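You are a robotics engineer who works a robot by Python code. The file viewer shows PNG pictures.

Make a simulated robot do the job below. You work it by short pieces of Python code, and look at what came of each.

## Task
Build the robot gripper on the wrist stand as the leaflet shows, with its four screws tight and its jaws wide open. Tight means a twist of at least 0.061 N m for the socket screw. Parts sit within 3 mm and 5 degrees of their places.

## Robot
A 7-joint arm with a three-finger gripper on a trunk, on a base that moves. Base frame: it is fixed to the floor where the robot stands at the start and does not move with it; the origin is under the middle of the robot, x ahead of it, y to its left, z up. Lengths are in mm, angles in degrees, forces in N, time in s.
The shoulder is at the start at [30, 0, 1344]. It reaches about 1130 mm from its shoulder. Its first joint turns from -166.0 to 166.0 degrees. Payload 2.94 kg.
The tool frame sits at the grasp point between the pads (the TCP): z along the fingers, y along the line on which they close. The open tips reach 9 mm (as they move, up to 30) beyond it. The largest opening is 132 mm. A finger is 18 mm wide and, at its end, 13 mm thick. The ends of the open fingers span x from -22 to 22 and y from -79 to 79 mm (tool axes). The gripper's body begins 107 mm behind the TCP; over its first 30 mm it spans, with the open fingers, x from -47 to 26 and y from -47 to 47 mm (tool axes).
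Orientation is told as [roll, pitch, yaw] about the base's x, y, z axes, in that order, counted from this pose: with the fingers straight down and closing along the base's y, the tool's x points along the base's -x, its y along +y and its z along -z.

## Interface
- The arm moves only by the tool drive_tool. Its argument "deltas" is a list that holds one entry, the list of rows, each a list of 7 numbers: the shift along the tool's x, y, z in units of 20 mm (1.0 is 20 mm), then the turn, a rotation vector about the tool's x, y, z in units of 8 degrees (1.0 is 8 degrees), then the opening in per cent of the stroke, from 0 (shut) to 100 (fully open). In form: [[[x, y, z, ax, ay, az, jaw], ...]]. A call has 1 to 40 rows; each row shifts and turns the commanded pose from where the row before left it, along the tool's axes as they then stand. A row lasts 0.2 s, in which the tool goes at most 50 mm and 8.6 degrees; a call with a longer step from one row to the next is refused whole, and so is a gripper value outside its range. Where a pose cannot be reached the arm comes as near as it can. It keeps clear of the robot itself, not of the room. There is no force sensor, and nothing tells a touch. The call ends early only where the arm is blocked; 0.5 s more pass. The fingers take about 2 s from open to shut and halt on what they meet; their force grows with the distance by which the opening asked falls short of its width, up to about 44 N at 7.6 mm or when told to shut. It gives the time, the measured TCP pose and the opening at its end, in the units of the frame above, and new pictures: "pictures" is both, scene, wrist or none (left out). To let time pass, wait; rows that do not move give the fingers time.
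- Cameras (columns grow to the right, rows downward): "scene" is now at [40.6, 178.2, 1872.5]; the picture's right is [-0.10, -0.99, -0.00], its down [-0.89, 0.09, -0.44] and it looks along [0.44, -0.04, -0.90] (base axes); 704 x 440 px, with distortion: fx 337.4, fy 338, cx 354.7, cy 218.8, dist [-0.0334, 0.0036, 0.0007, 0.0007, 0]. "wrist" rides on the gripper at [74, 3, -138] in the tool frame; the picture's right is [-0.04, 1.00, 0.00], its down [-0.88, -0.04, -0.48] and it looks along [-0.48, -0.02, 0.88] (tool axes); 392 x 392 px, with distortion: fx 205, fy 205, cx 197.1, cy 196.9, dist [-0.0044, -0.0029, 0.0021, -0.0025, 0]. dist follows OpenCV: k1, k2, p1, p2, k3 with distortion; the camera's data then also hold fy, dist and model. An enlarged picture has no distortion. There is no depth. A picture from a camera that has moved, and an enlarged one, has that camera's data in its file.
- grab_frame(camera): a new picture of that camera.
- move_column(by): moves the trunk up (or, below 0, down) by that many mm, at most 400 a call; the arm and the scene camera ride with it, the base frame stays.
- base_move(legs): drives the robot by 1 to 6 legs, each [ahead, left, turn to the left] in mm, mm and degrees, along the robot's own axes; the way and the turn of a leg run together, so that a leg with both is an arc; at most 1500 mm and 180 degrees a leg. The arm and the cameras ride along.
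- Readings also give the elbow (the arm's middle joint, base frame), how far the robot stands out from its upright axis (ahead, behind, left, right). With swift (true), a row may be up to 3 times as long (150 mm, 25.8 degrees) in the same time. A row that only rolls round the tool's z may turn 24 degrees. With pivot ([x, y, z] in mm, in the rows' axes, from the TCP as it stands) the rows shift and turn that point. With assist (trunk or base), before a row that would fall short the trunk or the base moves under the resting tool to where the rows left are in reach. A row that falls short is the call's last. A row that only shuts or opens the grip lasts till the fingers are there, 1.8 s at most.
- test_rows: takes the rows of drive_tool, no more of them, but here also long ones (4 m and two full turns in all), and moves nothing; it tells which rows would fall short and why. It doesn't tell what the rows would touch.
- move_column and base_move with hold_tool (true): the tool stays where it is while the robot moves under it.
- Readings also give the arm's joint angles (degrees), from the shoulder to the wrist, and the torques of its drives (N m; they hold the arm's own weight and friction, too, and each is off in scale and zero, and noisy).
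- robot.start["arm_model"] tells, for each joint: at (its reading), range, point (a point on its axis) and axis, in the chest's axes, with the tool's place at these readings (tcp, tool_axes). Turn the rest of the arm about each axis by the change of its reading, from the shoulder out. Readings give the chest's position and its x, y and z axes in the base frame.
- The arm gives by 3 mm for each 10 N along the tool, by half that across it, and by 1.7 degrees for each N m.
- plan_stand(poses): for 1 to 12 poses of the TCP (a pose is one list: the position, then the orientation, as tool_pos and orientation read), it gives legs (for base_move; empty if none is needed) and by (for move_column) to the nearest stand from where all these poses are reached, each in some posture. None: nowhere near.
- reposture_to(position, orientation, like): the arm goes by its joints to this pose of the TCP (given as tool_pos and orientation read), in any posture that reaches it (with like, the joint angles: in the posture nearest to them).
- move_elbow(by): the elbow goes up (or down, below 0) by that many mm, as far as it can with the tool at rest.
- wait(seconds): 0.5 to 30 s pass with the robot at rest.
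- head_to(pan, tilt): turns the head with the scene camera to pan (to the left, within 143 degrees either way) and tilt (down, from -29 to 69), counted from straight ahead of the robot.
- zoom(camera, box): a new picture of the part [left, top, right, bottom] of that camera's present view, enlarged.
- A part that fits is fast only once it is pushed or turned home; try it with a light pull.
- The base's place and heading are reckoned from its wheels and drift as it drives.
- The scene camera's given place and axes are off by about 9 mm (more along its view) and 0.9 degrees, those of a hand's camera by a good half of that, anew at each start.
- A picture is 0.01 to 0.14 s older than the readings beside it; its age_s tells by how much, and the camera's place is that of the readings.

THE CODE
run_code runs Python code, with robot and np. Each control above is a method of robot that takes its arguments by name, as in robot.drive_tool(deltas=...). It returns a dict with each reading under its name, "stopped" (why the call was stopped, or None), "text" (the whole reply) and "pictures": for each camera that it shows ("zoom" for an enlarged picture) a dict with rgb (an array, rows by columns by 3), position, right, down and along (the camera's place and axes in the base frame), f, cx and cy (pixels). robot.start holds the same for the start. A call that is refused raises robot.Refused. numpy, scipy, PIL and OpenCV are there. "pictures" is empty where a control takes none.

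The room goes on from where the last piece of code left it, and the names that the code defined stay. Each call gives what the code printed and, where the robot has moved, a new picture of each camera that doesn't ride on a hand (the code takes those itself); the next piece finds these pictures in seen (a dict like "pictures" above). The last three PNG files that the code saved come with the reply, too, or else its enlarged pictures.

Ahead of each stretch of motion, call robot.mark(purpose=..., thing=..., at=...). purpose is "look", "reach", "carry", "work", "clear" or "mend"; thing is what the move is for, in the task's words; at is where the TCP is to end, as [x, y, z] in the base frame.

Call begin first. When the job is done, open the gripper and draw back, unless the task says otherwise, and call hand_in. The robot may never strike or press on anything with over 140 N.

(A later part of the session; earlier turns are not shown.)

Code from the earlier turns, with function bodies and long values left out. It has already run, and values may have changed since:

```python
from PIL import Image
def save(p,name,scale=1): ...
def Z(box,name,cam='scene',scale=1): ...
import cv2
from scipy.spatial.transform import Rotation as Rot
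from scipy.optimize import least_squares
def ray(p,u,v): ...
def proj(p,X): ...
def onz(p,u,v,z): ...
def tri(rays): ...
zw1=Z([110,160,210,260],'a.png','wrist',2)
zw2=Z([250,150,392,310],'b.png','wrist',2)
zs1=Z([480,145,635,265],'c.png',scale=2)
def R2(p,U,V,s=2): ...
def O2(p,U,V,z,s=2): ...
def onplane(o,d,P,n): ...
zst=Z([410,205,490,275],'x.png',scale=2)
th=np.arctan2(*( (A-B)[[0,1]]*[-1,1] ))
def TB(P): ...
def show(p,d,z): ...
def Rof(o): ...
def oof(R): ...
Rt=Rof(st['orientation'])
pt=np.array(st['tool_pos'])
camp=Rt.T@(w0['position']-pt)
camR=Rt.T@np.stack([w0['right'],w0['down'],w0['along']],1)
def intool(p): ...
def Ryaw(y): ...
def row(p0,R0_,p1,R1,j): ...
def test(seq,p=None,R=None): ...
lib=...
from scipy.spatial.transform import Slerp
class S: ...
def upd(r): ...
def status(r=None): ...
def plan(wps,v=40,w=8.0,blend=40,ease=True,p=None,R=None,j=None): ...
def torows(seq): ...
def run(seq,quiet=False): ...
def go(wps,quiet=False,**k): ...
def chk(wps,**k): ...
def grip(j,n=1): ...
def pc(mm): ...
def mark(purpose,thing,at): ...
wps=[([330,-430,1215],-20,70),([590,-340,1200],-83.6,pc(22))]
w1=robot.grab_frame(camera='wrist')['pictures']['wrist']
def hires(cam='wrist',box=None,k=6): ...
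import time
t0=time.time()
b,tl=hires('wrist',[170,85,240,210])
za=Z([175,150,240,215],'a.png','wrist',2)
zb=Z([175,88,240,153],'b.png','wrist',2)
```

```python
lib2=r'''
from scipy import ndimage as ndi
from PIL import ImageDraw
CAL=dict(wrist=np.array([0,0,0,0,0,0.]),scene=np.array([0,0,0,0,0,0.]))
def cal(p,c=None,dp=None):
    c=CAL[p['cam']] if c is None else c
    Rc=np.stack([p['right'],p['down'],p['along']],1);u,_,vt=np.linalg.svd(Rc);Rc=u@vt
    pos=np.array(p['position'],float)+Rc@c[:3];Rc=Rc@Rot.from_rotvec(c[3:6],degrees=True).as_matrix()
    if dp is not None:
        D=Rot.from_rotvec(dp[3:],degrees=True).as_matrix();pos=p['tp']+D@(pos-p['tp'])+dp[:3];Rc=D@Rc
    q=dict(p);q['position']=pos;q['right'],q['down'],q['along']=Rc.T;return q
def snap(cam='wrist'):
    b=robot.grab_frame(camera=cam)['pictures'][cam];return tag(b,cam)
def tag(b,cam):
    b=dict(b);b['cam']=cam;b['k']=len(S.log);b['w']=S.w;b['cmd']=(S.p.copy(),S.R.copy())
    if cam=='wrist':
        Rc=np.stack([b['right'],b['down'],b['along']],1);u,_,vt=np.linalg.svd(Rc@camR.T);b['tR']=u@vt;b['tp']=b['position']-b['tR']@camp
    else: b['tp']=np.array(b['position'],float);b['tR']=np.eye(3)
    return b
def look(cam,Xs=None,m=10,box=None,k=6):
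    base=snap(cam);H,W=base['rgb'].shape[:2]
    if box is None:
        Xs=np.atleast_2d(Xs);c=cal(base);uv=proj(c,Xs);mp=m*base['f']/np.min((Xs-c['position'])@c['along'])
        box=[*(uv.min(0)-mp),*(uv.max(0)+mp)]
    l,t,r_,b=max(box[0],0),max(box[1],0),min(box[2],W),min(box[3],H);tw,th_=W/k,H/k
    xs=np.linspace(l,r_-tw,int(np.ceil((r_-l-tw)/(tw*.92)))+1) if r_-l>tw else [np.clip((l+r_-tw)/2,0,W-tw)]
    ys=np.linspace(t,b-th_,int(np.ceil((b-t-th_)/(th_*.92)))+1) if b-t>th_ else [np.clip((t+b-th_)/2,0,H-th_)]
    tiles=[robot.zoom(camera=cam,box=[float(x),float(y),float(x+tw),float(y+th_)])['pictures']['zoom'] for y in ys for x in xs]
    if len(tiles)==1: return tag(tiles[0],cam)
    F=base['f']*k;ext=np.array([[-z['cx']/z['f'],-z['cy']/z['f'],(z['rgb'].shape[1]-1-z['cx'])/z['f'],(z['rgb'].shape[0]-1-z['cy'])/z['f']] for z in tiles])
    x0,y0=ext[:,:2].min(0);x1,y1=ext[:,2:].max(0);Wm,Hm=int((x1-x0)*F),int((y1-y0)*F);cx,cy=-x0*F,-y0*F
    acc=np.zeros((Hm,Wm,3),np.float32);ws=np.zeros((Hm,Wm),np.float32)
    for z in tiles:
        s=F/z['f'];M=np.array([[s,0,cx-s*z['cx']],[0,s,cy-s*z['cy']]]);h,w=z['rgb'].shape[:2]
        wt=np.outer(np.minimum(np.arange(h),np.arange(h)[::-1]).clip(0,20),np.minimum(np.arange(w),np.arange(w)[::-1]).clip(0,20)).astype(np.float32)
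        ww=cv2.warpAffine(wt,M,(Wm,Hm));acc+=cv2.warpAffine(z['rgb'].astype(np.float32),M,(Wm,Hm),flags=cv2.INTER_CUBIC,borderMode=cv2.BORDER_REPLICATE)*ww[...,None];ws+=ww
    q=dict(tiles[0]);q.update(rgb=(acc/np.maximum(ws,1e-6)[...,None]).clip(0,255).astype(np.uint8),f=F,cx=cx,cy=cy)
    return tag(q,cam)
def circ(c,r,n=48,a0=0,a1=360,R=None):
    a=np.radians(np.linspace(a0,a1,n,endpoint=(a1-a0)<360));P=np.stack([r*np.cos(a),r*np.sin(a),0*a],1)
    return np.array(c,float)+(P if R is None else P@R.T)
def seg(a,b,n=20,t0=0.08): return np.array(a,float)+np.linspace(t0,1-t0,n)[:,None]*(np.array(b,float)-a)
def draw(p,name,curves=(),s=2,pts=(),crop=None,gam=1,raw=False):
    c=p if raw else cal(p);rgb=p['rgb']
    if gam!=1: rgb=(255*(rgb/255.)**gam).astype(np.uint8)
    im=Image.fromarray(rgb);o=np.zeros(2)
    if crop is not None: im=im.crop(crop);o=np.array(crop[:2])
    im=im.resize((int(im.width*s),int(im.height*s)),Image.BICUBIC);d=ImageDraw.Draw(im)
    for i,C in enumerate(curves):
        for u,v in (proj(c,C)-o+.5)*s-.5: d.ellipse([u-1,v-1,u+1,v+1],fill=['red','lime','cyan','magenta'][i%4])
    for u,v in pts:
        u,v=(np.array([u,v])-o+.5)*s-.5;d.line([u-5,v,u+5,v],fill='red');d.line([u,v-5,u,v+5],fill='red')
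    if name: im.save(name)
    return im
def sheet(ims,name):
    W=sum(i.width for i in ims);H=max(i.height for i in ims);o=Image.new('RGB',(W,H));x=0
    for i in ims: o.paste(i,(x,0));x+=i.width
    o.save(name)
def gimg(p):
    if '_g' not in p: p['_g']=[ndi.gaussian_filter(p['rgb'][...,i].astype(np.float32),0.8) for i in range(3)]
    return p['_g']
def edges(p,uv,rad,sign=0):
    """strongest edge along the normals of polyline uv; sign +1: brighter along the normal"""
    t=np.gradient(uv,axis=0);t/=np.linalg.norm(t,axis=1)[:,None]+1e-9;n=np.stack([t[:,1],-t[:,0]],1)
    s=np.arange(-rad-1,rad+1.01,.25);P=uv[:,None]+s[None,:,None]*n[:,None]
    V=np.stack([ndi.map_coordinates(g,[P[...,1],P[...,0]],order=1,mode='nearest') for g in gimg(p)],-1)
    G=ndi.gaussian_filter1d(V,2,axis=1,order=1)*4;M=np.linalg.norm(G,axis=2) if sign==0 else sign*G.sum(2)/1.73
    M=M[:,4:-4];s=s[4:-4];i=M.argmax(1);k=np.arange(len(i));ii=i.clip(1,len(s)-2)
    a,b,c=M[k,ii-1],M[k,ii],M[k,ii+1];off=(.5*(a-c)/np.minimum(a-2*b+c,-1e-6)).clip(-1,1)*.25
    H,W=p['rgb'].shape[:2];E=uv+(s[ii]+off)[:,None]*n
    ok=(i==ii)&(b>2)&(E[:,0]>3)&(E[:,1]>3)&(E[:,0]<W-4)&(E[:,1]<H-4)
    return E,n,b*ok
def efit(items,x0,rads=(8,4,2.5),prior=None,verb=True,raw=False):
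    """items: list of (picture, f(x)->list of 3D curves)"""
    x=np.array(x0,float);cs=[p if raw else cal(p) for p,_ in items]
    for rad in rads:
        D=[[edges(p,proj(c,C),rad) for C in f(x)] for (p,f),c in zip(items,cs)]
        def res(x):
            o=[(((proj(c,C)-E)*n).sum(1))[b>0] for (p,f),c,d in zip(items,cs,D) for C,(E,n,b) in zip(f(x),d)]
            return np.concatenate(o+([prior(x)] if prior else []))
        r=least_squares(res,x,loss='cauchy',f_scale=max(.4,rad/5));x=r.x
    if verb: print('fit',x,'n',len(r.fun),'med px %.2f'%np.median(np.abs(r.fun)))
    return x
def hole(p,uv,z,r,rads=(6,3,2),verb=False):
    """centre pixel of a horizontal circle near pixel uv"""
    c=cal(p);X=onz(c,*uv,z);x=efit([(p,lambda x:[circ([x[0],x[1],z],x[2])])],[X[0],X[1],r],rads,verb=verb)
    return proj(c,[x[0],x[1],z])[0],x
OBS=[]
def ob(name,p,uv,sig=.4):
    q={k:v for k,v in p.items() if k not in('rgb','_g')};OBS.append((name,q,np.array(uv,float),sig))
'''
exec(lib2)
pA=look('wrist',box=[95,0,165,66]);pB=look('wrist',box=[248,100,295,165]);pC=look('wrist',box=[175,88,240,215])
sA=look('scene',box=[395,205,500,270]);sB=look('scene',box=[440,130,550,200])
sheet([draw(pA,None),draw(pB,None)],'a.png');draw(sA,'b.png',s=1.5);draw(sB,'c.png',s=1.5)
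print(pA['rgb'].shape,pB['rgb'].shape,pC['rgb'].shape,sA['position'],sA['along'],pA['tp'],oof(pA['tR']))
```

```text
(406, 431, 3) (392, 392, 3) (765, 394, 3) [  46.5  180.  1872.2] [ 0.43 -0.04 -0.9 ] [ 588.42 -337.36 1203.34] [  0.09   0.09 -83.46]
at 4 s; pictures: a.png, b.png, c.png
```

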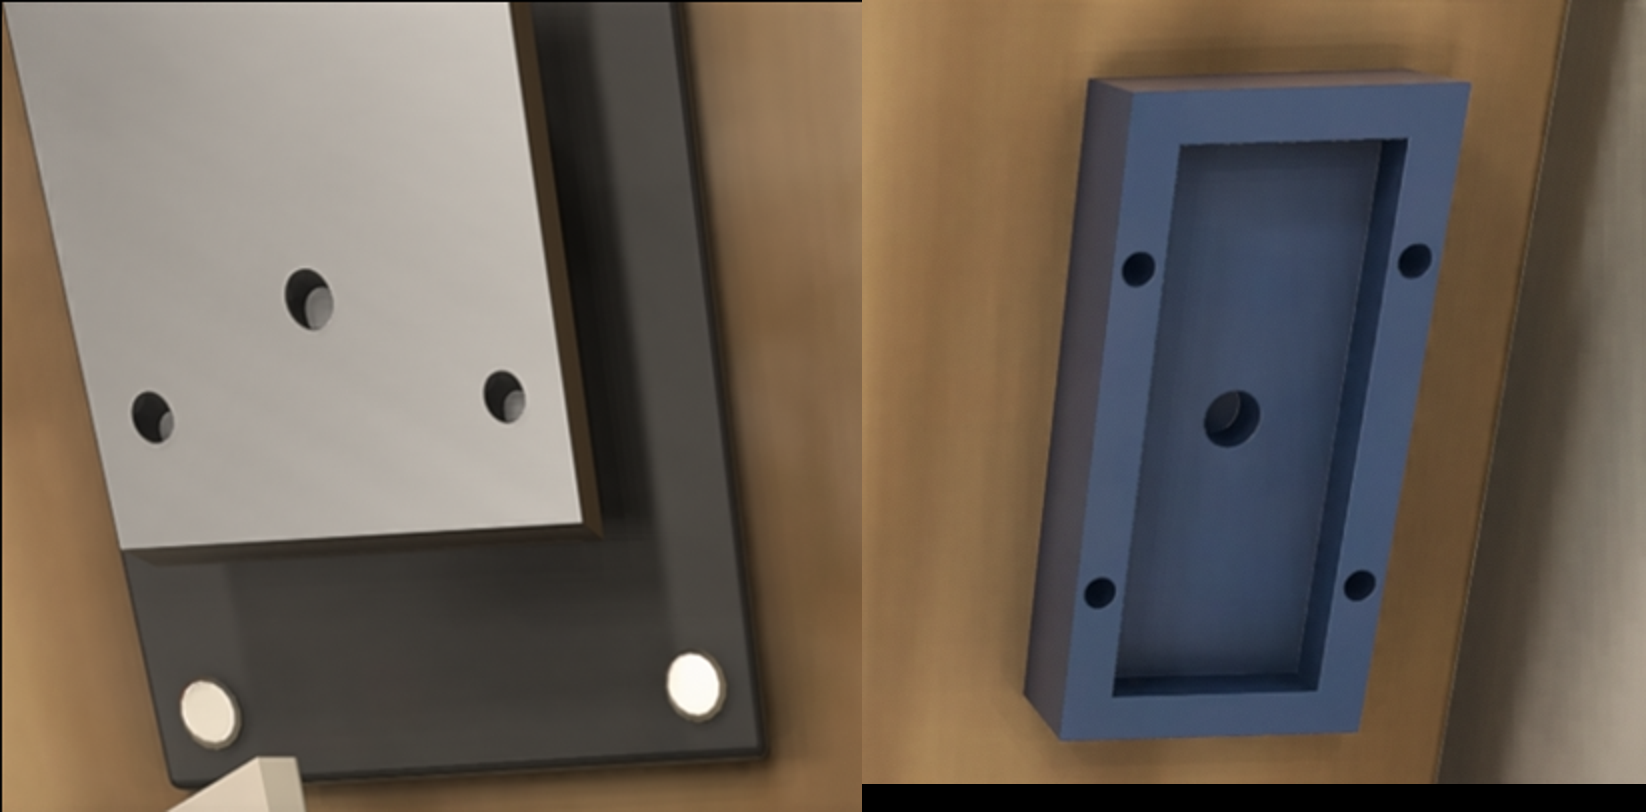

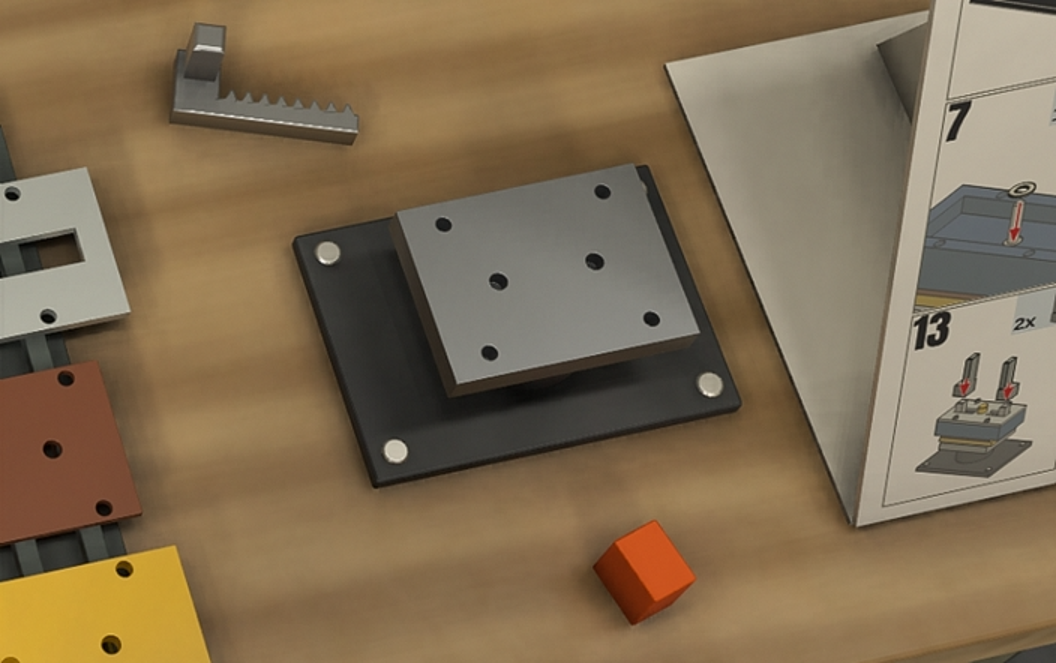

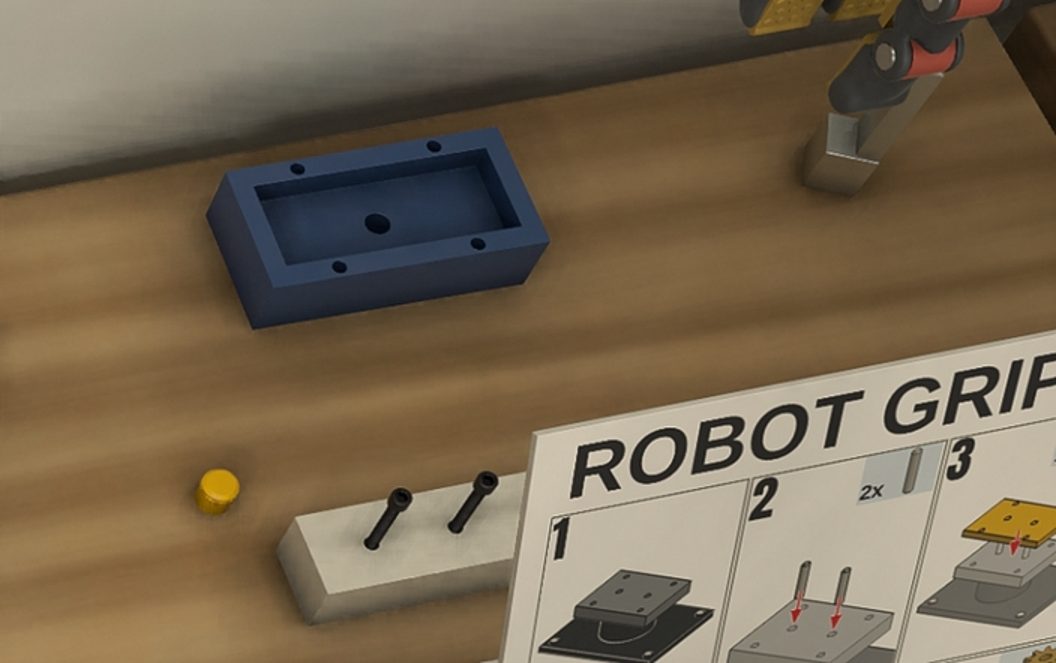

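```python
def up(U,V,s): return np.array([(U+.5)/s-.5,(V+.5)/s-.5])
def obh(name,p,uv,z,r):
    u,x=hole(p,uv,z,r);ob(name,p,u,.3);print(name,u-uv,x)
for nm,uv,r in [('p2',(309,299),3.2),('s3',(153,417),2.7),('s2',(504,396),2.7)]: obh(nm,pA,up(*uv,2),900,r)
ob('st_fr',pA,up(121,548,2),.7);ob('st_br',pA,up(582,523,2),.7);ob('b3',pA,up(208,711,2),.7)
for nm,uv in dict(hfl=(1138,269),hbl=(1414,261),hfr=(1099,593),hbr=(1359,586)).items(): obh(nm,pB,up(uv[0]-862,uv[1],2),882,2.9)
for nm,uv,r in [('p1',(498,281),3.2),('p2',(594,261),3.2),('s1',(443,224),2.7),('s2',(602,191),2.7),('s3',(651,319),2.7),('s4',(489,352),2.7)]: obh(nm,sA,up(*uv,1.5),900,r)
ob('st_fr',sA,up(699,334,1.5),.7);ob('st_br',sA,up(635,165,1.5),.7);ob('b3',sA,up(710,384,1.5),.7)
for nm,uv in dict(hbl=(297,169),hbr=(434,146),hfl=(339,267),hfr=(478,244)).items(): obh(nm,sB,up(*uv,1.5),882,2.9)
ob('ho_bl',sB,up(297,517,1.5),1);ob('ho_fl',sB,up(328,595,1.5),1)
zbt=tag(zb,'wrist');zat=tag(za,'wrist')
ob('ho_fl',zbt,up(246,92,2),.7);ob('ho_bl',zbt,up(454,80,2),.7);ob('ho_fr',zat,up(306,646,2),.7)
# start-pose pictures
def tag0(z,cam):
    q=tag(z,cam);q['k']=0;return q
for nm,a,b in [('lf_br',(1008,647),(136,419)),('lf_cap',(889,599),(351,511))]:
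    ob(nm,tag0(zs1,'scene'),up(*a,2),.7);ob(nm,tag0(zw1,'wrist'),up(*b,2),.7)
for nm,uv in dict(p1=(625,331),p2=(761,303),s1=(548,251),s2=(771,205),s3=(840,383),s4=(612,431)).items(): obh(nm,tag0(zst,'scene'),up(*uv,2),900,3)
for nm,uv in dict(hbl=(320,228),hbr=(507,197),hfl=(378,362),hfr=(567,329)).items(): pass
lib3=r'''
FEAT={};DP={};CONS=[]
def ba(sp=.5,sr=.1,verb=True,fixcal=False):
    names=sorted({o[0] for o in OBS});keys=sorted({(o[1]['cam'],o[1]['k']) for o in OBS})
    for n in names:
        if n not in FEAT:
            rs=[ray(cal(o[1]),*o[2]) for o in OBS if o[0]==n];X=None
            if len(rs)>1 and np.ptp(np.array([r[0] for r in rs]),axis=0).max()>40: X=tri(rs)[0]
            FEAT[n]=X if X is not None else rs[0][0]+rs[0][1]*(885-rs[0][0][2])/rs[0][1][2]
    ni={n:i for i,n in enumerate(names)};ki={k:i for i,k in enumerate(keys)}
    x0=np.r_[CAL['wrist'],CAL['scene'],np.concatenate([DP.get(k,np.zeros(6)) for k in keys]),np.concatenate([FEAT[n] for n in names])]
    grp={}
    for o in OBS: grp.setdefault((o[1]['cam'],o[1]['k']),[]).append(o)
    def un(x): return dict(wrist=x[:6],scene=x[6:12]),x[12:12+6*len(keys)].reshape(-1,6),x[12+6*len(keys):].reshape(-1,3)
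    G={k:(g[0][1],[ni[o[0]] for o in g],np.array([[(o[2][0]-o[1]['cx'])/o[1]['f'],(o[2][1]-o[1]['cy'])/o[1]['f']] for o in g]),np.array([o[1]['f']/o[3] for o in g])) for k,g in grp.items()}
    def res(x,split=False):
        C,D,X=un(x);o=[]
        for k in keys:
            p,idx,xy,w=G[k];c=cal(p,C[k[0]],D[ki[k]]);Y=X[idx]-c['position'];z=Y@c['along']
            o.append(((np.stack([Y@c['right']/z,Y@c['down']/z],1)-xy)*w[:,None]).ravel())
        if split: return o
        o+=[C['wrist']/[3,3,4,.4,.4,.4],C['scene']/[5,5,8,.6,.6,.6],(D/[sp,sp,sp,sr,sr,sr]).ravel(),(X[:,2]-885)/200]
        F={n:X[i] for n,i in ni.items()}
        for c in CONS: o.append(np.atleast_1d(c(F)))
        return np.concatenate(o)
    r=least_squares(res,x0,loss='soft_l1',f_scale=2,x_scale='jac');C,D,X=un(r.x)
    CAL.update(C);DP.update({k:D[i] for k,i in ki.items()});FEAT.update({n:X[i] for n,i in ni.items()})
    cov=np.linalg.inv(r.jac.T@r.jac);sd=np.sqrt(np.diag(cov));S.sd={n:sd[12+6*len(keys)+3*i:][:3] for n,i in ni.items()}
    if verb:
        print('wrist',C['wrist'],'+-',sd[:6]);print('scene',C['scene'],'+-',sd[6:12])
        for k,e in zip(keys,res(r.x,True)): print(k,DP[k],'rms %.2f max %.1f'%(np.sqrt(np.mean(e**2)),np.abs(e).max()),len(e)//2)
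def feats(ns=None):
    for n in ns or sorted(FEAT): print(n,FEAT[n],TB(FEAT[n]),'+-',S.sd.get(n))
'''
exec(lib3)
def level(ns,s=.05):
    return lambda F:(lambda z:(z-z.mean())/s)(np.array([F[n][2] for n in ns if n in F]))
CONS[:]=[level(['p1','p2','s1','s2','s3','s4','st_fr','st_br']),level(['hbl','hbr','hfl','hfr']),level(['ho_fl','ho_bl','ho_fr','ho_br','ho1','ho2','ho3','ho4','ho5','ho6','ho7'])]
ba();feats()
```

```text
p2 [-0.1   0.13] [ 446.88 -178.98    3.3 ]
s3 [-0.39  0.08] [ 423.28 -193.78    2.88]
s2 [0.03 0.3 ] [ 473.33 -187.83    2.91]
hfl [-0.01 -0.06] [ 726.72 -319.85    2.93]
hbl [ 0.18 -0.22] [ 776.02 -314.89    2.93]
hfr [ 0.21 -0.17] [ 732.45 -378.41    2.94]
hbr [ 0.07 -0.44] [ 781.75 -373.43    2.92]
p1 [0.01 0.19] [ 440.99 -143.69    3.21]
p2 [0.18 0.17] [ 445.07 -179.2     3.2 ]
s1 [0.04 0.19] [ 464.73 -129.09    2.76]
s2 [0.02 0.44] [ 471.49 -188.28    2.77]
s3 [ 0.07 -0.22] [ 421.43 -193.88    2.76]
s4 [0.12 0.47] [ 414.64 -134.71    2.8 ]
hbl [ 0.08 -0.24] [ 774.42 -316.65    2.86]
hbr [-0.33  0.04] [ 779.96 -375.83    2.91]
hfl [ 0.02 -0.2 ] [ 724.26 -321.15    2.91]
hfr [-0.26 -0.37] [ 729.74 -380.29    2.9 ]
p1 [0.01 0.15] [ 440.92 -143.73    3.19]
p2 [-0.31  0.04] [ 445.01 -179.23    3.23]
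s1 [-0.1   0.21] [ 464.63 -129.15    2.76]
s2 [0.06 0.27] [ 471.39 -188.25    2.77]
s3 [0.17 0.29] [ 421.37 -193.91    2.78]
s4 [0.29 0.19] [ 414.61 -134.76    2.78]
wrist [-1.42  0.34  1.21 -0.29  0.2   0.2 ] +- [2.5  2.79 3.8  0.35 0.2  0.28]
scene [-1.29 -1.44 -1.81 -0.19  0.02 -0.29] +- [4.24 4.13 6.61 0.21 0.24 0.28]
('scene', 0) [-0.02  0.02  0.02  0.   -0.   -0.01] rms 0.26 max 0.6 8
('scene', 1) [ 0.03 -0.01 -0.01 -0.01  0.01  0.01] rms 0.60 max 1.8 15
('wrist', 0) [ 0.02 -0.01  0.01  0.01 -0.   -0.01] rms 0.32 max 0.4 2
('wrist', 1) [-0.03 -0.   -0.03 -0.01 -0.01  0.01] rms 0.27 max 0.9 13
b3 [ 411.86 -227.65  852.  ] [ 383.85 -272.24  852.  ] +- [2.31 4.24 6.23]
hbl [ 781.29 -319.5   872.26] [ 740.71 -404.79  872.26] +- [4.16 4.2  6.29]
hbr [ 787.22 -379.4   872.26] [ 739.9  -464.97  872.26] +- [4.22 4.45 6.29]
hfl [ 730.81 -324.46  872.26] [ 689.99 -404.08  872.26] +- [3.73 4.19 6.29]
hfr [ 736.7  -384.34  872.26] [ 689.15 -464.24  872.26] +- [3.78 4.45 6.29]
ho_bl [ 618.07 -279.03  867.61] [ 583.03 -346.33  867.61] +- [2.93 4.1  6.15]
ho_fl [ 582.3  -283.33  867.6 ] [ 547.   -346.61  867.6 ] +- [2.71 4.12 6.15]
ho_fr [ 613.04 -542.3   867.61] [ 548.62 -607.39  867.61] +- [2.87 5.65 6.15]
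lf_br [ 398.59 -671.3   863.25] [ 321.1  -711.63  863.25] +- [ 4.93  7.46 14.17]
lf_cap [ 411.61 -595.92  901.59] [ 342.46 -638.17  901.59] +- [ 4.04  4.75 11.09]
p1 [ 442.5  -145.37  894.13] [ 423.49 -193.89  894.13] +- [2.51 3.96 5.85]
p2 [ 446.79 -181.17  894.13] [ 423.75 -229.95  894.13] +- [2.41 4.01 5.85]
s1 [ 466.29 -130.53  894.13] [ 448.78 -181.8   894.13] +- [2.61 3.94 5.85]
s2 [ 473.4  -190.12  894.13] [ 449.2  -241.81  894.13] +- [2.43 3.99 5.85]
s3 [ 423.03 -196.09  894.14] [ 398.47 -242.12  894.14] +- [2.35 4.04 5.85]
s4 [ 415.95 -136.47  894.13] [ 398.1  -182.08  894.13] +- [2.51 3.98 5.85]
st_br [ 483.5  -204.06  894.13] [ 457.67 -256.8   894.13] +- [2.42 3.98 5.85]
st_fr [ 416.21 -211.76  894.12] [ 389.95 -256.93  894.12] +- [2.31 4.05 5.85]
at 4 s; pictures: none, as the robot has not moved
```

```python
lib=lib.replace("float(np.interp(x,np.arange(n+1),J))","float(J[int(np.clip(np.ceil(x-1e-9),1,n))])").replace("class S: pass\n","")
exec(lib)
def BT(u,v,z):
    c,s=np.cos(th),np.sin(th);return np.array([c*u-s*v,s*u+c*v,z])
c=cal(zat)
for uv in [(376,240),(381,398),(385,543)]: print(TB(onz(c,*up(*uv,2),867.6)))
tgt=BT(566,-505,1040)
mark('reach','dowel pin',BT(566,-518,905))
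go([(BT(566,-480,1130),None,None),(tgt,None,None)])
w2=snap();print(w2['tp']-S.p,oof(w2['tR']));draw(w2,'a.png')
```

```text
[ 566.04 -511.96  867.6 ]
[ 566.39 -547.41  867.6 ]
[ 566.6  -582.11  867.6 ]
t 5.7 pos [ 619.3 -436.5 1042.7] d [0.43 2.11 2.7 ] ori [0.0, 0.2, -83.4] cmd [  0.    0.  -83.6] w 21.6 stop None 
  J [36.8, 46.1, 20.1, 63.8, 0.3, 49.6, 46.4] T [-0.73, -36.73, -25.3, -11.81, 0.01, -0.13, 0.06]
[-0.93  1.93  3.29] [  0.09   0.13 -83.53]
at 6 s; pictures: scene, a.png
```

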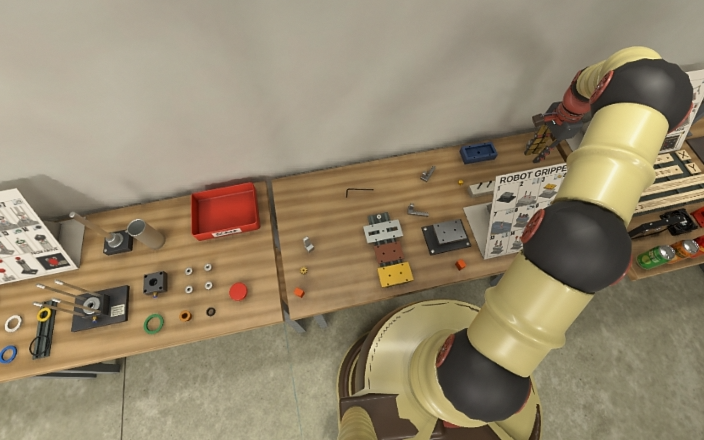

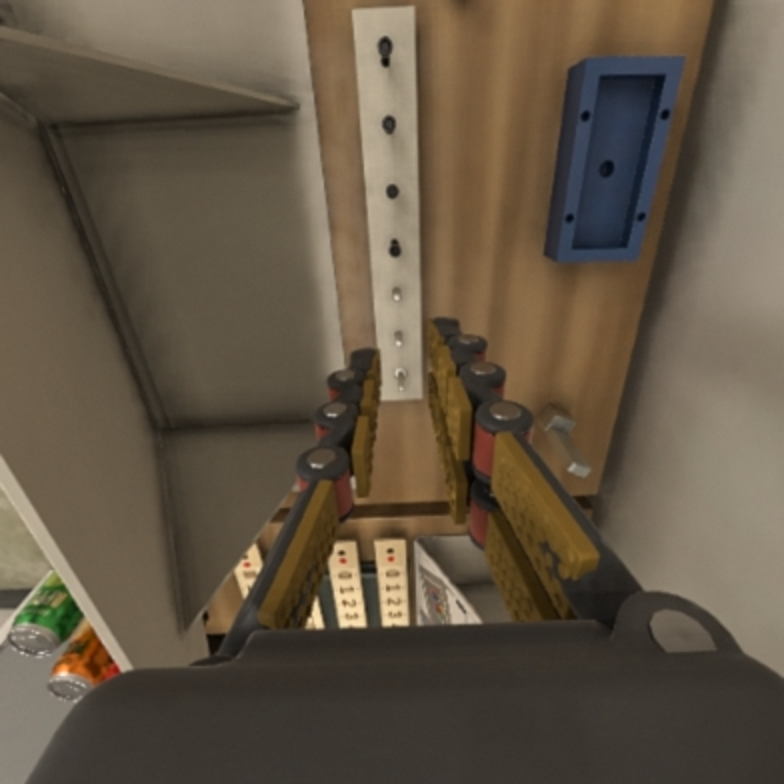

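```python
def autoh(p,names,r):
    for n in names:
        uv=proj(cal(p),FEAT[n])[0];obh2(n,p,uv,FEAT[n][2],r)
def obh2(name,p,uv,z,r,rads=(14,6,3,2)):
    u,x=hole(p,uv,z,r,rads);ob(name,p,u,.3);print(name,u-uv,x)
pH=look('wrist',[FEAT[n] for n in ['hbl','hbr','hfl','hfr']],m=8);autoh(pH,['hbl','hbr','hfl','hfr'],2.95)
pD=look('wrist',box=[170,0,235,65]);pE=look('wrist',box=[168,138,233,203])
sheet([draw(pD,None),draw(pE,None)],'a.png');draw(pH,'b.png',[circ(FEAT[n],3) for n in ['hbl','hbr','hfl','hfr']])
```

```text
hbl [ 4.92 -0.54] [ 782.31 -319.34    3.04]
hbr [ 4.1  -0.24] [ 788.18 -379.28    3.04]
hfl [ 4.66 -1.11] [ 731.76 -324.2     3.06]
hfr [ 3.96 -0.61] [ 737.61 -384.14    3.05]
at 6 s; pictures: a.png, b.png
```

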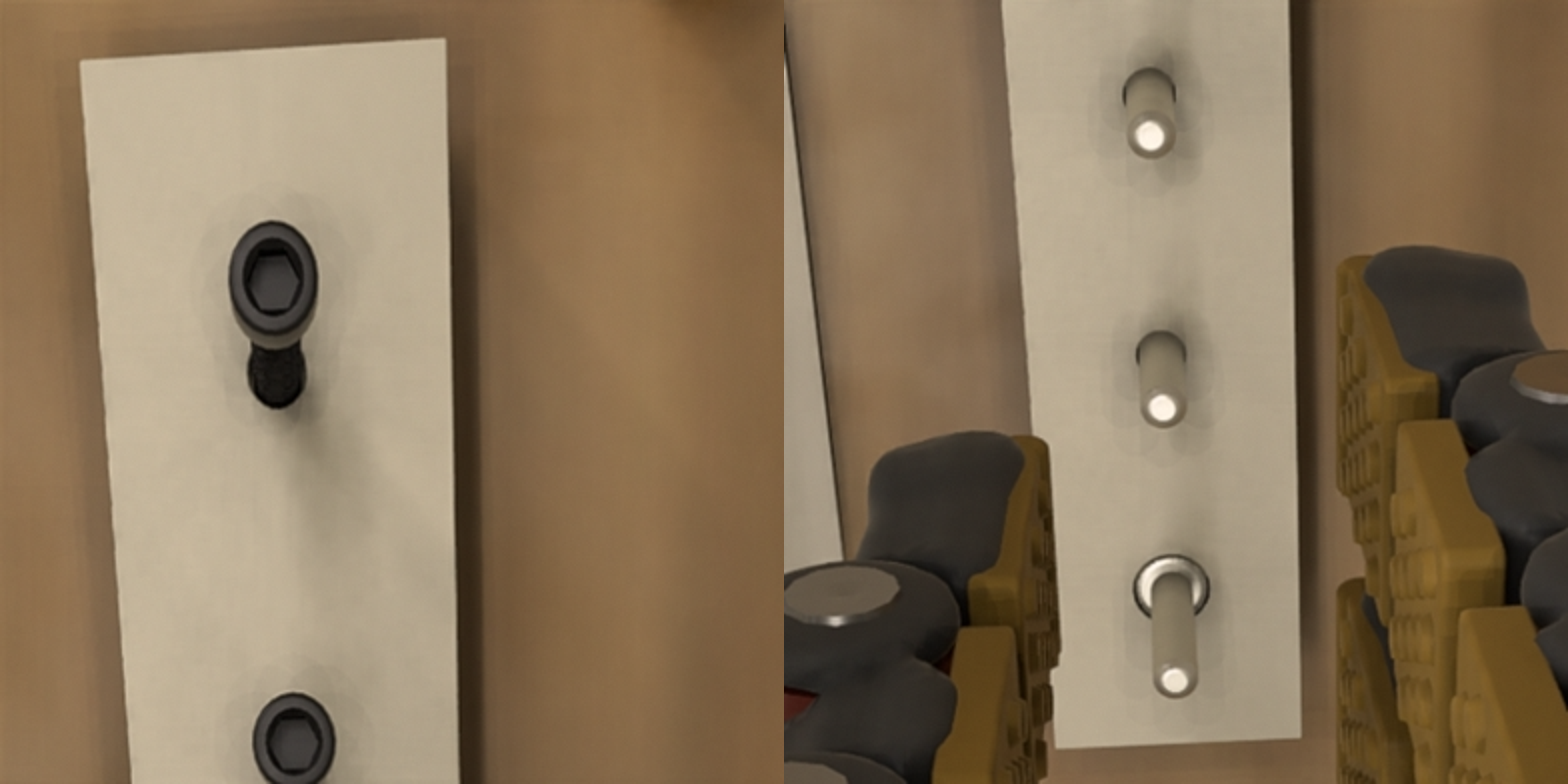

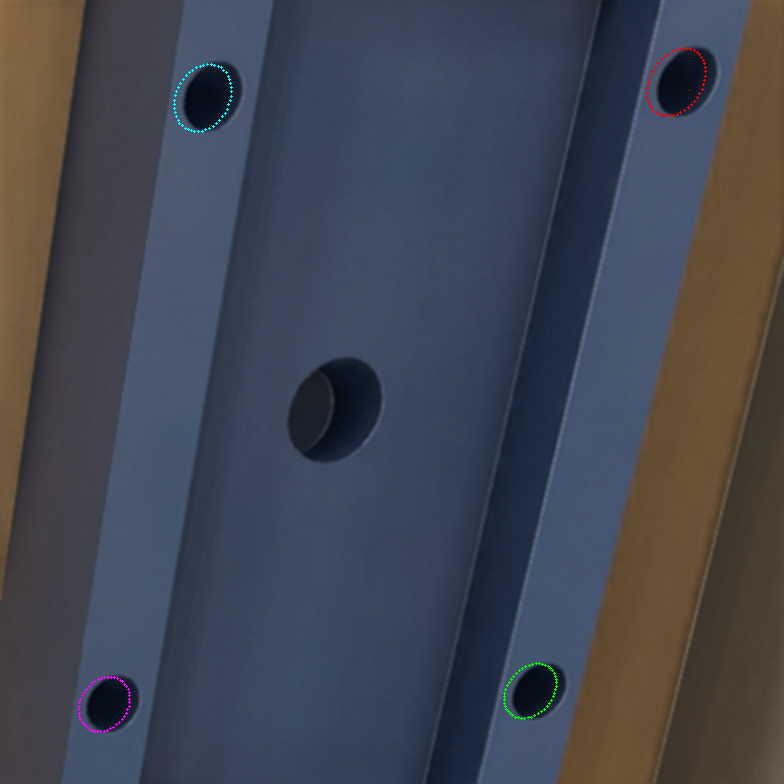

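```python
ob('ho_fl',pD,up(80,60,2),.6);ob('ho_bl',pD,up(446,38,2),.6);ob('ho_fr',pE,up(1056-784,748,2),.6);ob('ho_br',pE,up(1301-784,738,2),.6)
for n,a,b in [('pin1',(380,276),(1150,135)),('pin2',(384,436),(1162,408)),('axle',(391,605),(1174,680))]:
    ob(n,zat,up(*a,2),.5);ob(n,pE,up(b[0]-784,b[1],2),.5)
ob('sc1',zbt,up(362,262,2),.5);ob('sc1',pD,up(273,279,2),.5);ob('sc1',sB,up(401,497,1.5),.7)
ob('sc2',zbt,up(368,484,2),.5);ob('sc2',pD,up(294,740,2),.5);ob('sc2',sB,up(487,480,1.5),.7)
ba();feats(['p1','p2','hbl','ho_fl','ho_br','pin1','pin2','axle','sc1','sc2'])
def tcam(p):
    """calibrated wrist camera in the tool frame"""
    q=dict(p);q['cam']='wrist';q['position']=camp;q['right'],q['down'],q['along']=camR.T;return cal(q)
f1=look('wrist',box=[168,150,233,215])
draw(f1,'a.png',s=3);sheet([draw(tag0(zw1,'wrist'),None,crop=(0,80,100,260),s=5),draw(tag0(zw2,'wrist'),None,crop=(80,20,200,200),s=5)],'b.png')
```

```text
wrist [-2.97  0.46  1.06 -0.24  0.3   0.18] +- [1.99 2.75 3.64 0.19 0.15 0.26]
scene [-0.73 -1.19 -1.06 -0.19  0.02 -0.32] +- [3.85 3.59 4.8  0.19 0.19 0.25]
('scene', 0) [-0.01  0.01  0.02  0.   -0.   -0.01] rms 0.24 max 0.6 8
('scene', 1) [ 0.02 -0.01 -0.01 -0.01  0.01  0.02] rms 0.59 max 1.8 17
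('wrist', 0) [ 0.04 -0.03  0.04  0.   -0.01 -0.01] rms 0.31 max 0.4 2
('wrist', 1) [ 0.15  0.12  0.   -0.02 -0.03 -0.04] rms 0.32 max 0.8 18
('wrist', 2) [-0.2  -0.1  -0.05  0.02  0.    0.05] rms 0.15 max 0.4 13
p1 [ 442.08 -145.33  895.15] [ 423.08 -193.8   895.15] +- [2.41 3.06 3.94]
p2 [ 446.39 -181.07  895.15] [ 423.36 -229.81  895.15] +- [2.29 3.07 3.94]
hbl [ 780.41 -318.98  873.38] [ 739.89 -404.16  873.38] +- [2.44 3.21 4.01]
ho_fl [ 581.72 -282.9   868.76] [ 546.47 -346.12  868.76] +- [2.15 3.08 3.97]
ho_br [ 648.26 -537.16  868.76] [ 584.19 -606.21  868.76] +- [1.94 3.53 3.97]
pin1 [ 618.9  -444.32  889.54] [ 565.38 -510.68  889.54] +- [1.9  3.22 4.55]
pin2 [ 623.18 -480.22  886.69] [ 565.63 -546.83  886.69] +- [1.89 3.5  5.34]
axle [ 627.21 -514.06  896.8 ] [ 565.86 -580.92  896.8 ] +- [1.94 4.65 7.58]
sc1 [ 602.44 -305.46  903.02] [ 564.55 -370.86  903.02] +- [2.09 3.05 3.89]
sc2 [ 606.61 -340.23  903.85] [ 564.81 -405.87  903.85] +- [2.03 3.07 3.91]
at 6 s; pictures: a.png, b.png
```

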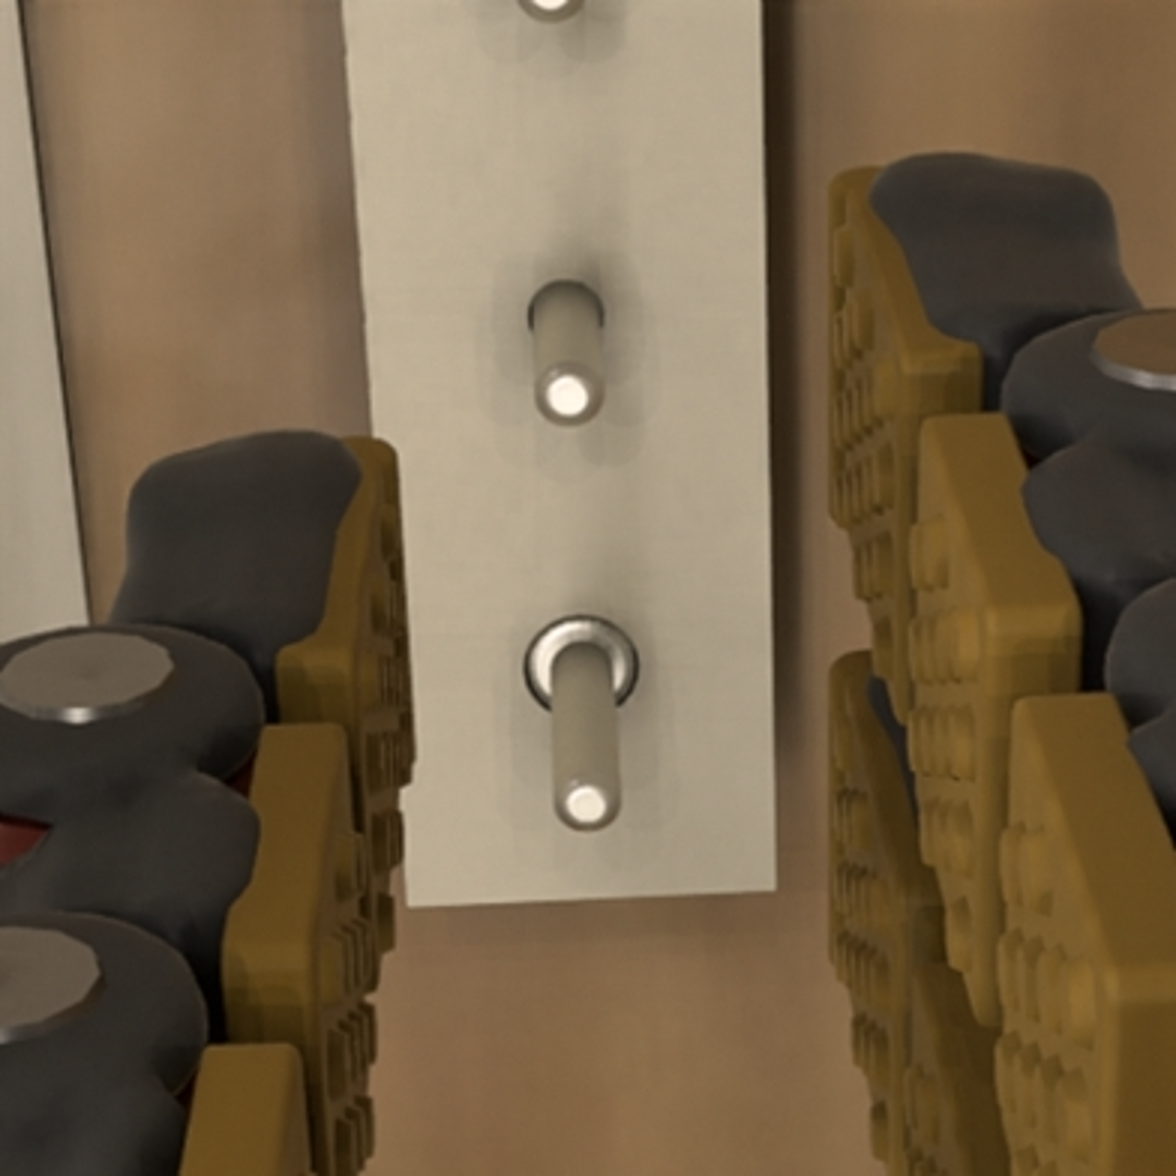

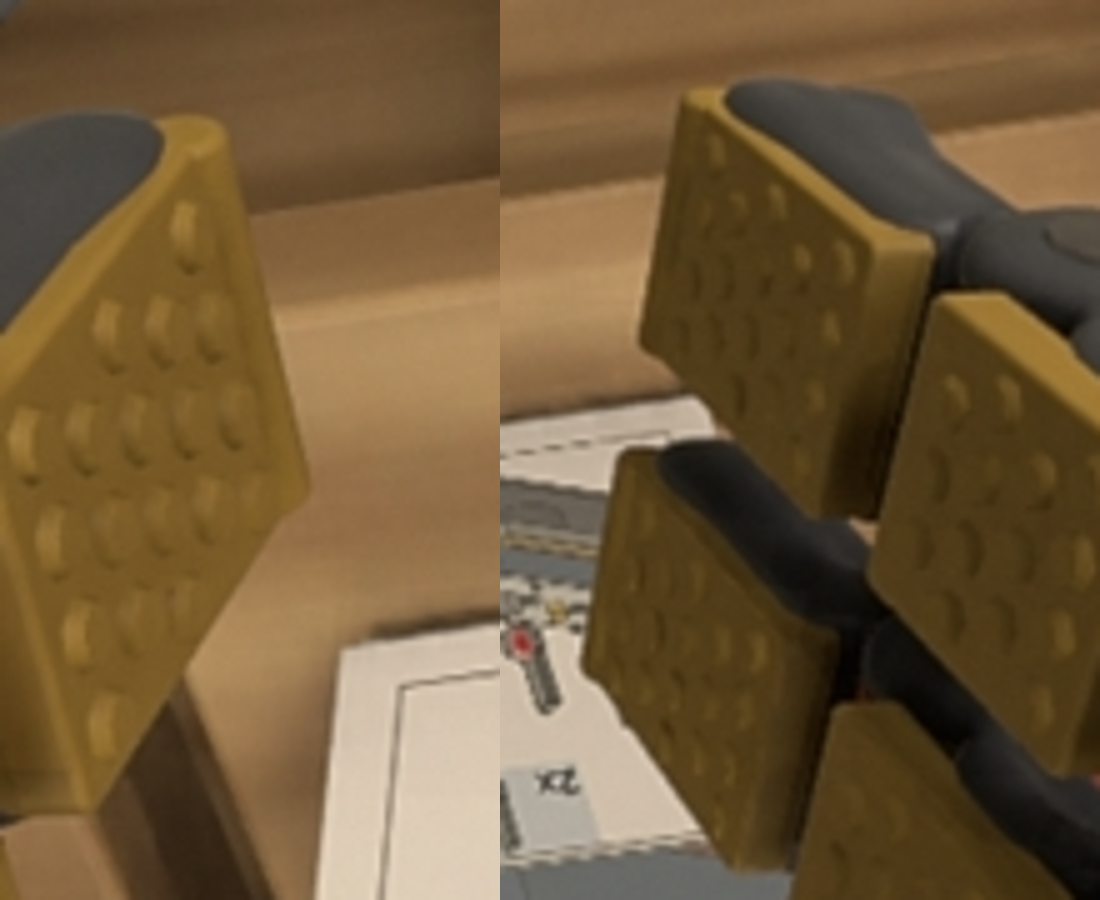

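```python
FO=[(zw1,131.8,'S+',up(225,118,5)+[0,80]),(zw1,131.8,'S-',up(310,495,5)+[0,80])]+[(zw2,131.8,n,up(U-500,V,5)+[80,20]) for n,U,V in [('A+',686,90),('A-',640,345),('B+',621,448),('B-',582,672)]]
FO+=[(f1,21.6,n,up(U,V,3)) for n,U,V in [('S+',396,440),('S-',415,782),('A+',831,172),('A-',830,525),('B+',831,655),('B-',828,965)]]
def fres(x):
    o=[]
    for p,w,n,uv in FO:
        q=dict(p);q['cam']='wrist';q['position']=camp;q['right'],q['down'],q['along']=camR.T;c=cal(q,x[:6])
        a,g,d,z2=x[6:10];X=dict(zip(['S+','S-','A+','A-','B+','B-'],[a,-a,g+2*a,g,-g,-g-2*a]))[n]
        o+=list(proj(c,[X,(w/2+d)*(-1 if n[0]=='S' else 1),9 if w>100 else z2])[0]-uv)
    return np.r_[o,(x[3:6]-CAL['wrist'][3:])/[.2,.15,.25],x[8]/1.]
r=least_squares(fres,np.r_[CAL['wrist'],9,4,0,29]);print(r.x,r.fun);print('cam in tool',camp+camR@r.x[:3],camp+camR@CAL['wrist'][:3])
```

```text
[-5.38 -2.99 -4.46 -0.24  0.33  0.11  9.25  3.59 -0.05 28.37] [-1.08 -0.41  0.51  0.87 -0.23 -0.54 -0.43  0.9  -0.02 -0.82 -0.34 -0.33 -0.11  0.24  0.45 -3.35 -0.37  0.12  0.14  1.03 -0.14  0.72  1.01  1.25
 -0.02  0.17 -0.25 -0.05]
cam in tool [  78.67   -2.61 -141.04] [  72.91   -0.43 -137.83]
at 6 s; pictures: none, as the robot has not moved
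```

```python
lib3=lib3.replace("F={n:X[i] for n,i in ni.items()}","F={n:X[i] for n,i in ni.items()};o.append(fres(np.r_[C['wrist'],9.25,3.59,0,28.4])[:-4]/2)").replace("FEAT={};DP={};CONS=[]","")
exec(lib3);ba();feats(['p1','p2','hbl','ho_fl','ho_br','pin1','pin2','axle','sc1','sc2'])
print(camp+camR@CAL['wrist'][:3])
for p_,R_,j_,r_ in S.log: print(p_,r_['tool_pos'],r_['chest position'])
```

```text
wrist [-5.41 -2.79 -4.52 -0.18  0.34  0.1 ] +- [0.48 0.57 0.53 0.17 0.14 0.15]
scene [-3.18 -0.12 -4.13 -0.2  -0.06 -0.38] +- [3.38 3.32 4.09 0.17 0.18 0.17]
('scene', 0) [-0.02  0.02  0.02  0.   -0.   -0.  ] rms 0.24 max 0.6 8
('scene', 1) [ 0.02  0.01 -0.01 -0.    0.01  0.01] rms 0.59 max 1.8 17
('wrist', 0) [ 0.01 -0.01  0.01  0.01 -0.   -0.01] rms 0.32 max 0.4 2
('wrist', 1) [ 0.15 -0.05 -0.09 -0.04 -0.03 -0.03] rms 0.32 max 0.9 18
('wrist', 2) [-0.16  0.03  0.07  0.03  0.    0.05] rms 0.14 max 0.3 13
p1 [ 439.34 -140.39  899.58] [ 420.91 -188.59  899.58] +- [1.11 1.06 1.48]
p2 [ 443.68 -176.02  899.58] [ 421.24 -224.48  899.58] +- [1.02 1.01 1.48]
hbl [ 777.13 -313.07  877.58] [ 737.29 -397.93  877.58] +- [1.03 0.85 1.47]
ho_fl [ 578.83 -277.38  873.07] [ 544.22 -340.31  873.07] +- [0.77 0.83 1.49]
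ho_br [ 645.57 -530.79  873.07] [ 582.23 -599.59  873.07] +- [0.79 1.37 1.49]
pin1 [ 616.16 -438.35  893.75] [ 563.33 -504.44  893.75] +- [0.62 1.02 2.55]
pin2 [ 620.47 -474.08  891.05] [ 563.63 -540.42  891.05] +- [0.66 1.62 3.69]
axle [ 624.54 -507.7   901.32] [ 563.91 -574.29  901.32] +- [0.77 3.38 6.39]
sc1 [ 599.54 -299.89  907.2 ] [ 562.29 -364.99  907.2 ] +- [0.67 0.73 1.35]
sc2 [ 603.76 -334.57  908.  ] [ 562.6  -399.92  908.  ] +- [0.63 0.71 1.37]
[  78.51   -2.64 -141.18]
[ 590. -340. 1200.] [589.6, -336.9, 1203.6] [6.9, -1.8, 1342.5]
[ 618.87 -438.61 1040.  ] [619.3, -436.5, 1042.7] [7.8, -3.8, 1343.1]
at 6 s; pictures: none, as the robot has not moved
```

```python
def rebase(rot=True):
    w=snap();S.p=w['tp'].copy()
    if rot: S.R=w['tR'].copy()
    return w
def T(p,X): return (np.array(X,float)-p['tp'])@p['tR']
rebase()
go([(BT(563.4,-510.8,930),-83.6,pc(16))])
w3=snap();print(w3['tp']-S.p,oof(w3['tR']))
pE=look('wrist',[FEAT['pin1'],FEAT['pin2'],FEAT['axle'],FEAT['pin1']-[0,0,22]],m=8);draw(pE,'a.png',[circ(FEAT[n],1.8) for n in ['pin1','pin2','axle']]);print(pE['rgb'].shape)
pH=look('wrist',[FEAT[n] for n in ['hbr','hfr']],m=8);draw(pH,'b.png',[circ(FEAT[n],3) for n in ['hbl','hbr','hfl','hfr']],s=1.5);draw(w3,'c.png',s=1.5)
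```

```text
t 7.1 pos [ 618.4 -446.   931.2] d [ 1.46 -1.34  1.2 ] ori [-0.2, -0.1, -83.5] cmd [  0.    0.  -83.6] w 15.5 stop None 
  J [37.2, 56.6, 21.5, 57.9, -0.2, 43.6, 46.3] T [-1.07, -38.22, -24.46, -10.75, -0.07, -0.13, 0.08]
[-0.29 -0.16  0.02] [ -0.15  -0.12 -83.43]
(537, 391, 3)
at 7 s; pictures: scene, a.png, b.png, c.png
```

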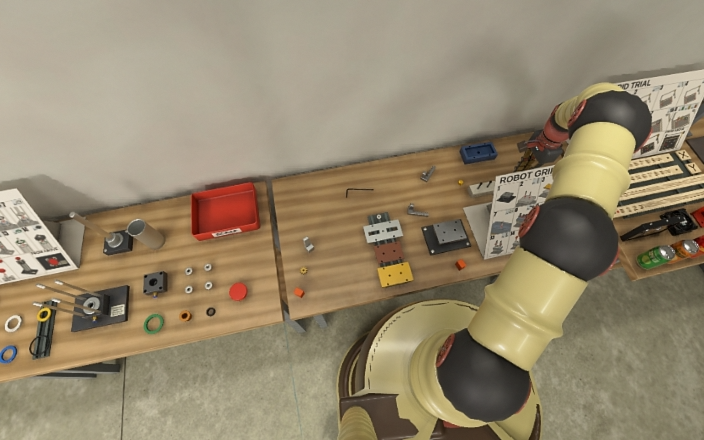

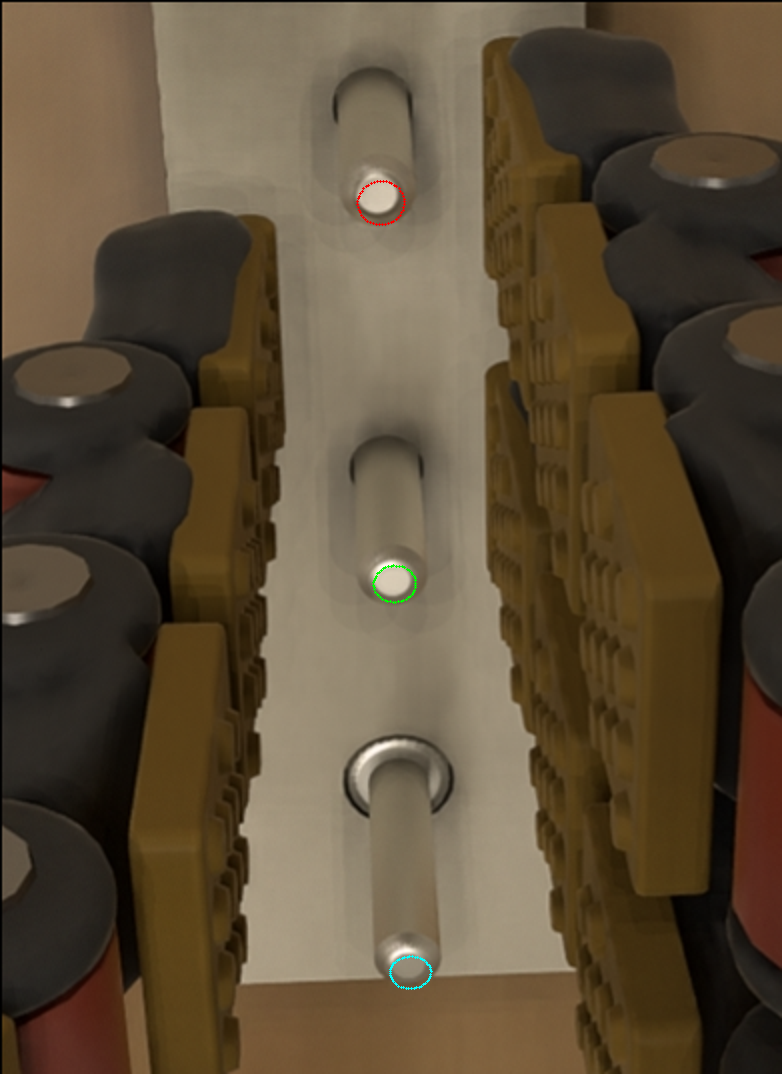

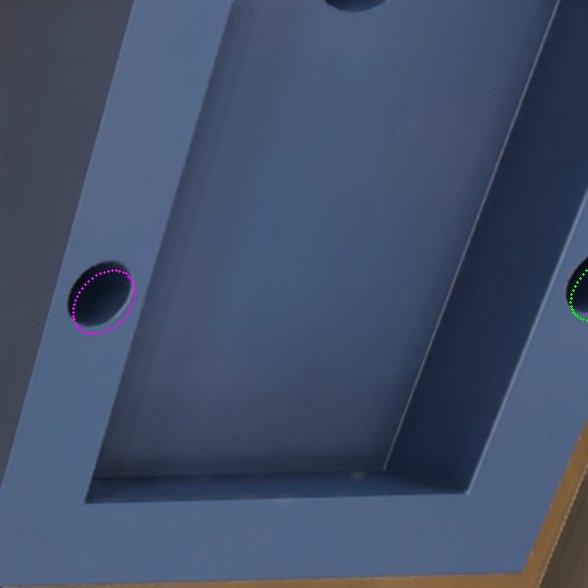

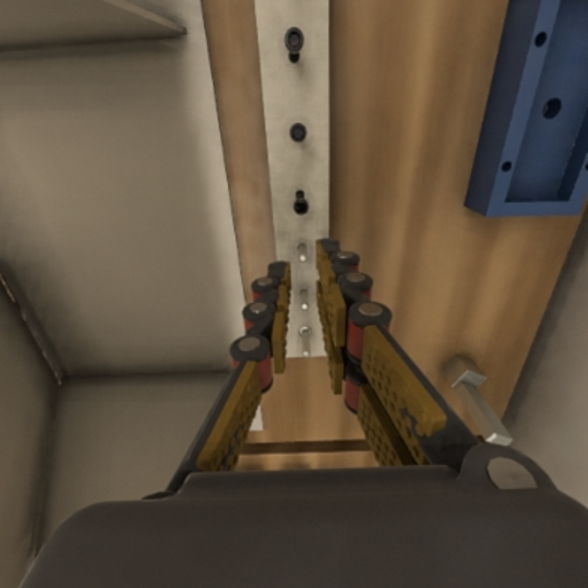

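```python
for n,uv in [('pin1',(378,196)),('pin2',(393,581)),('axle',(408,965))]: ob(n,pE,up(*uv,2),.5)
autoh(pH,['hfr'],3.05);pH=look('wrist',[FEAT['hfl']],m=8);autoh(pH,['hfl'],3.05)
ba();feats(['p1','p2','hbl','ho_fl','pin1','pin2','axle'])
def cald(p): return cal(p,dp=DP.get((p['cam'],p['k'])))
def T(p,X):
    d=DP.get((p['cam'],p['k']),np.zeros(6));return (np.array(X,float)-p['tp']-d[:3])@(Rot.from_rotvec(d[3:],degrees=True).as_matrix()@p['tR'])
print('pin1 in tool',T(pE,FEAT['pin1']))
zh=FEAT['ho_fl'][2];c=cald(pE)
for a,b in [((333,103),(413,103)),((350,468),(425,468)),((344,778),(454,778)),((339,135),(411,132))]:
    P,Q=onz(c,*up(*a,2),zh),onz(c,*up(*b,2),zh);print(TB((P+Q)/2),np.linalg.norm(P-Q),T(pE,(P+Q)/2))
```

```text
hfr [-3.33 -6.02] [ 731.92 -376.94    3.04]
hfl [-4.37 -5.98] [ 725.94 -317.55    3.05]
wrist [-5.43 -2.62 -4.51 -0.13  0.34  0.11] +- [0.41 0.42 0.53 0.13 0.12 0.15]
scene [-2.72 -0.46 -5.2  -0.24 -0.11 -0.39] +- [3.23 3.2  3.73 0.17 0.17 0.17]
('scene', 0) [-0.02  0.03  0.02  0.   -0.   -0.  ] rms 0.25 max 0.6 8
('scene', 1) [ 0.02  0.   -0.   -0.    0.01  0.01] rms 0.60 max 1.8 17
('wrist', 0) [ 0.01 -0.    0.01  0.01  0.   -0.01] rms 0.32 max 0.4 2
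('wrist', 1) [ 0.13  0.01 -0.04 -0.04  0.01  0.  ] rms 0.38 max 0.9 18
('wrist', 2) [-0.27  0.21 -0.15  0.04  0.02  0.07] rms 0.17 max 0.4 13
('wrist', 3) [ 0.13 -0.25  0.17 -0.01 -0.06 -0.06] rms 0.21 max 0.4 5
p1 [ 438.98 -140.06  899.56] [ 420.58 -188.22  899.56] +- [0.98 0.81 1.14]
p2 [ 443.32 -175.7   899.56] [ 420.92 -224.12  899.56] +- [0.9  0.76 1.14]
hbl [ 777.07 -312.65  877.22] [ 737.28 -397.5   877.22] +- [0.74 0.64 1.04]
ho_fl [ 578.62 -277.02  872.91] [ 544.05 -339.93  872.91] +- [0.62 0.56 1.09]
pin1 [ 615.99 -437.75  894.54] [ 563.23 -503.83  894.54] +- [0.42 0.78 1.82]
pin2 [ 620.22 -472.7   893.42] [ 563.53 -539.03  893.42] +- [0.43 0.86 1.52]
axle [ 624.37 -507.32  901.16] [ 563.78 -573.9   901.16] +- [0.45 0.9  1.29]
pin1 in tool [ 7.45  0.1  35.62]
[ 563.37 -504.13  872.91] 6.775906604450398 [ 7.19  0.28 57.26]
[ 563.68 -539.26  872.91] 6.867034633876186 [-27.94   0.53  57.34]
[ 563.91 -573.89  872.91] 10.815793018700942 [-62.57   0.7   57.42]
[ 563.46 -506.87  872.91] 6.139282748253413 [ 4.46  0.36 57.27]
at 7 s; pictures: 104_zoom.png
```

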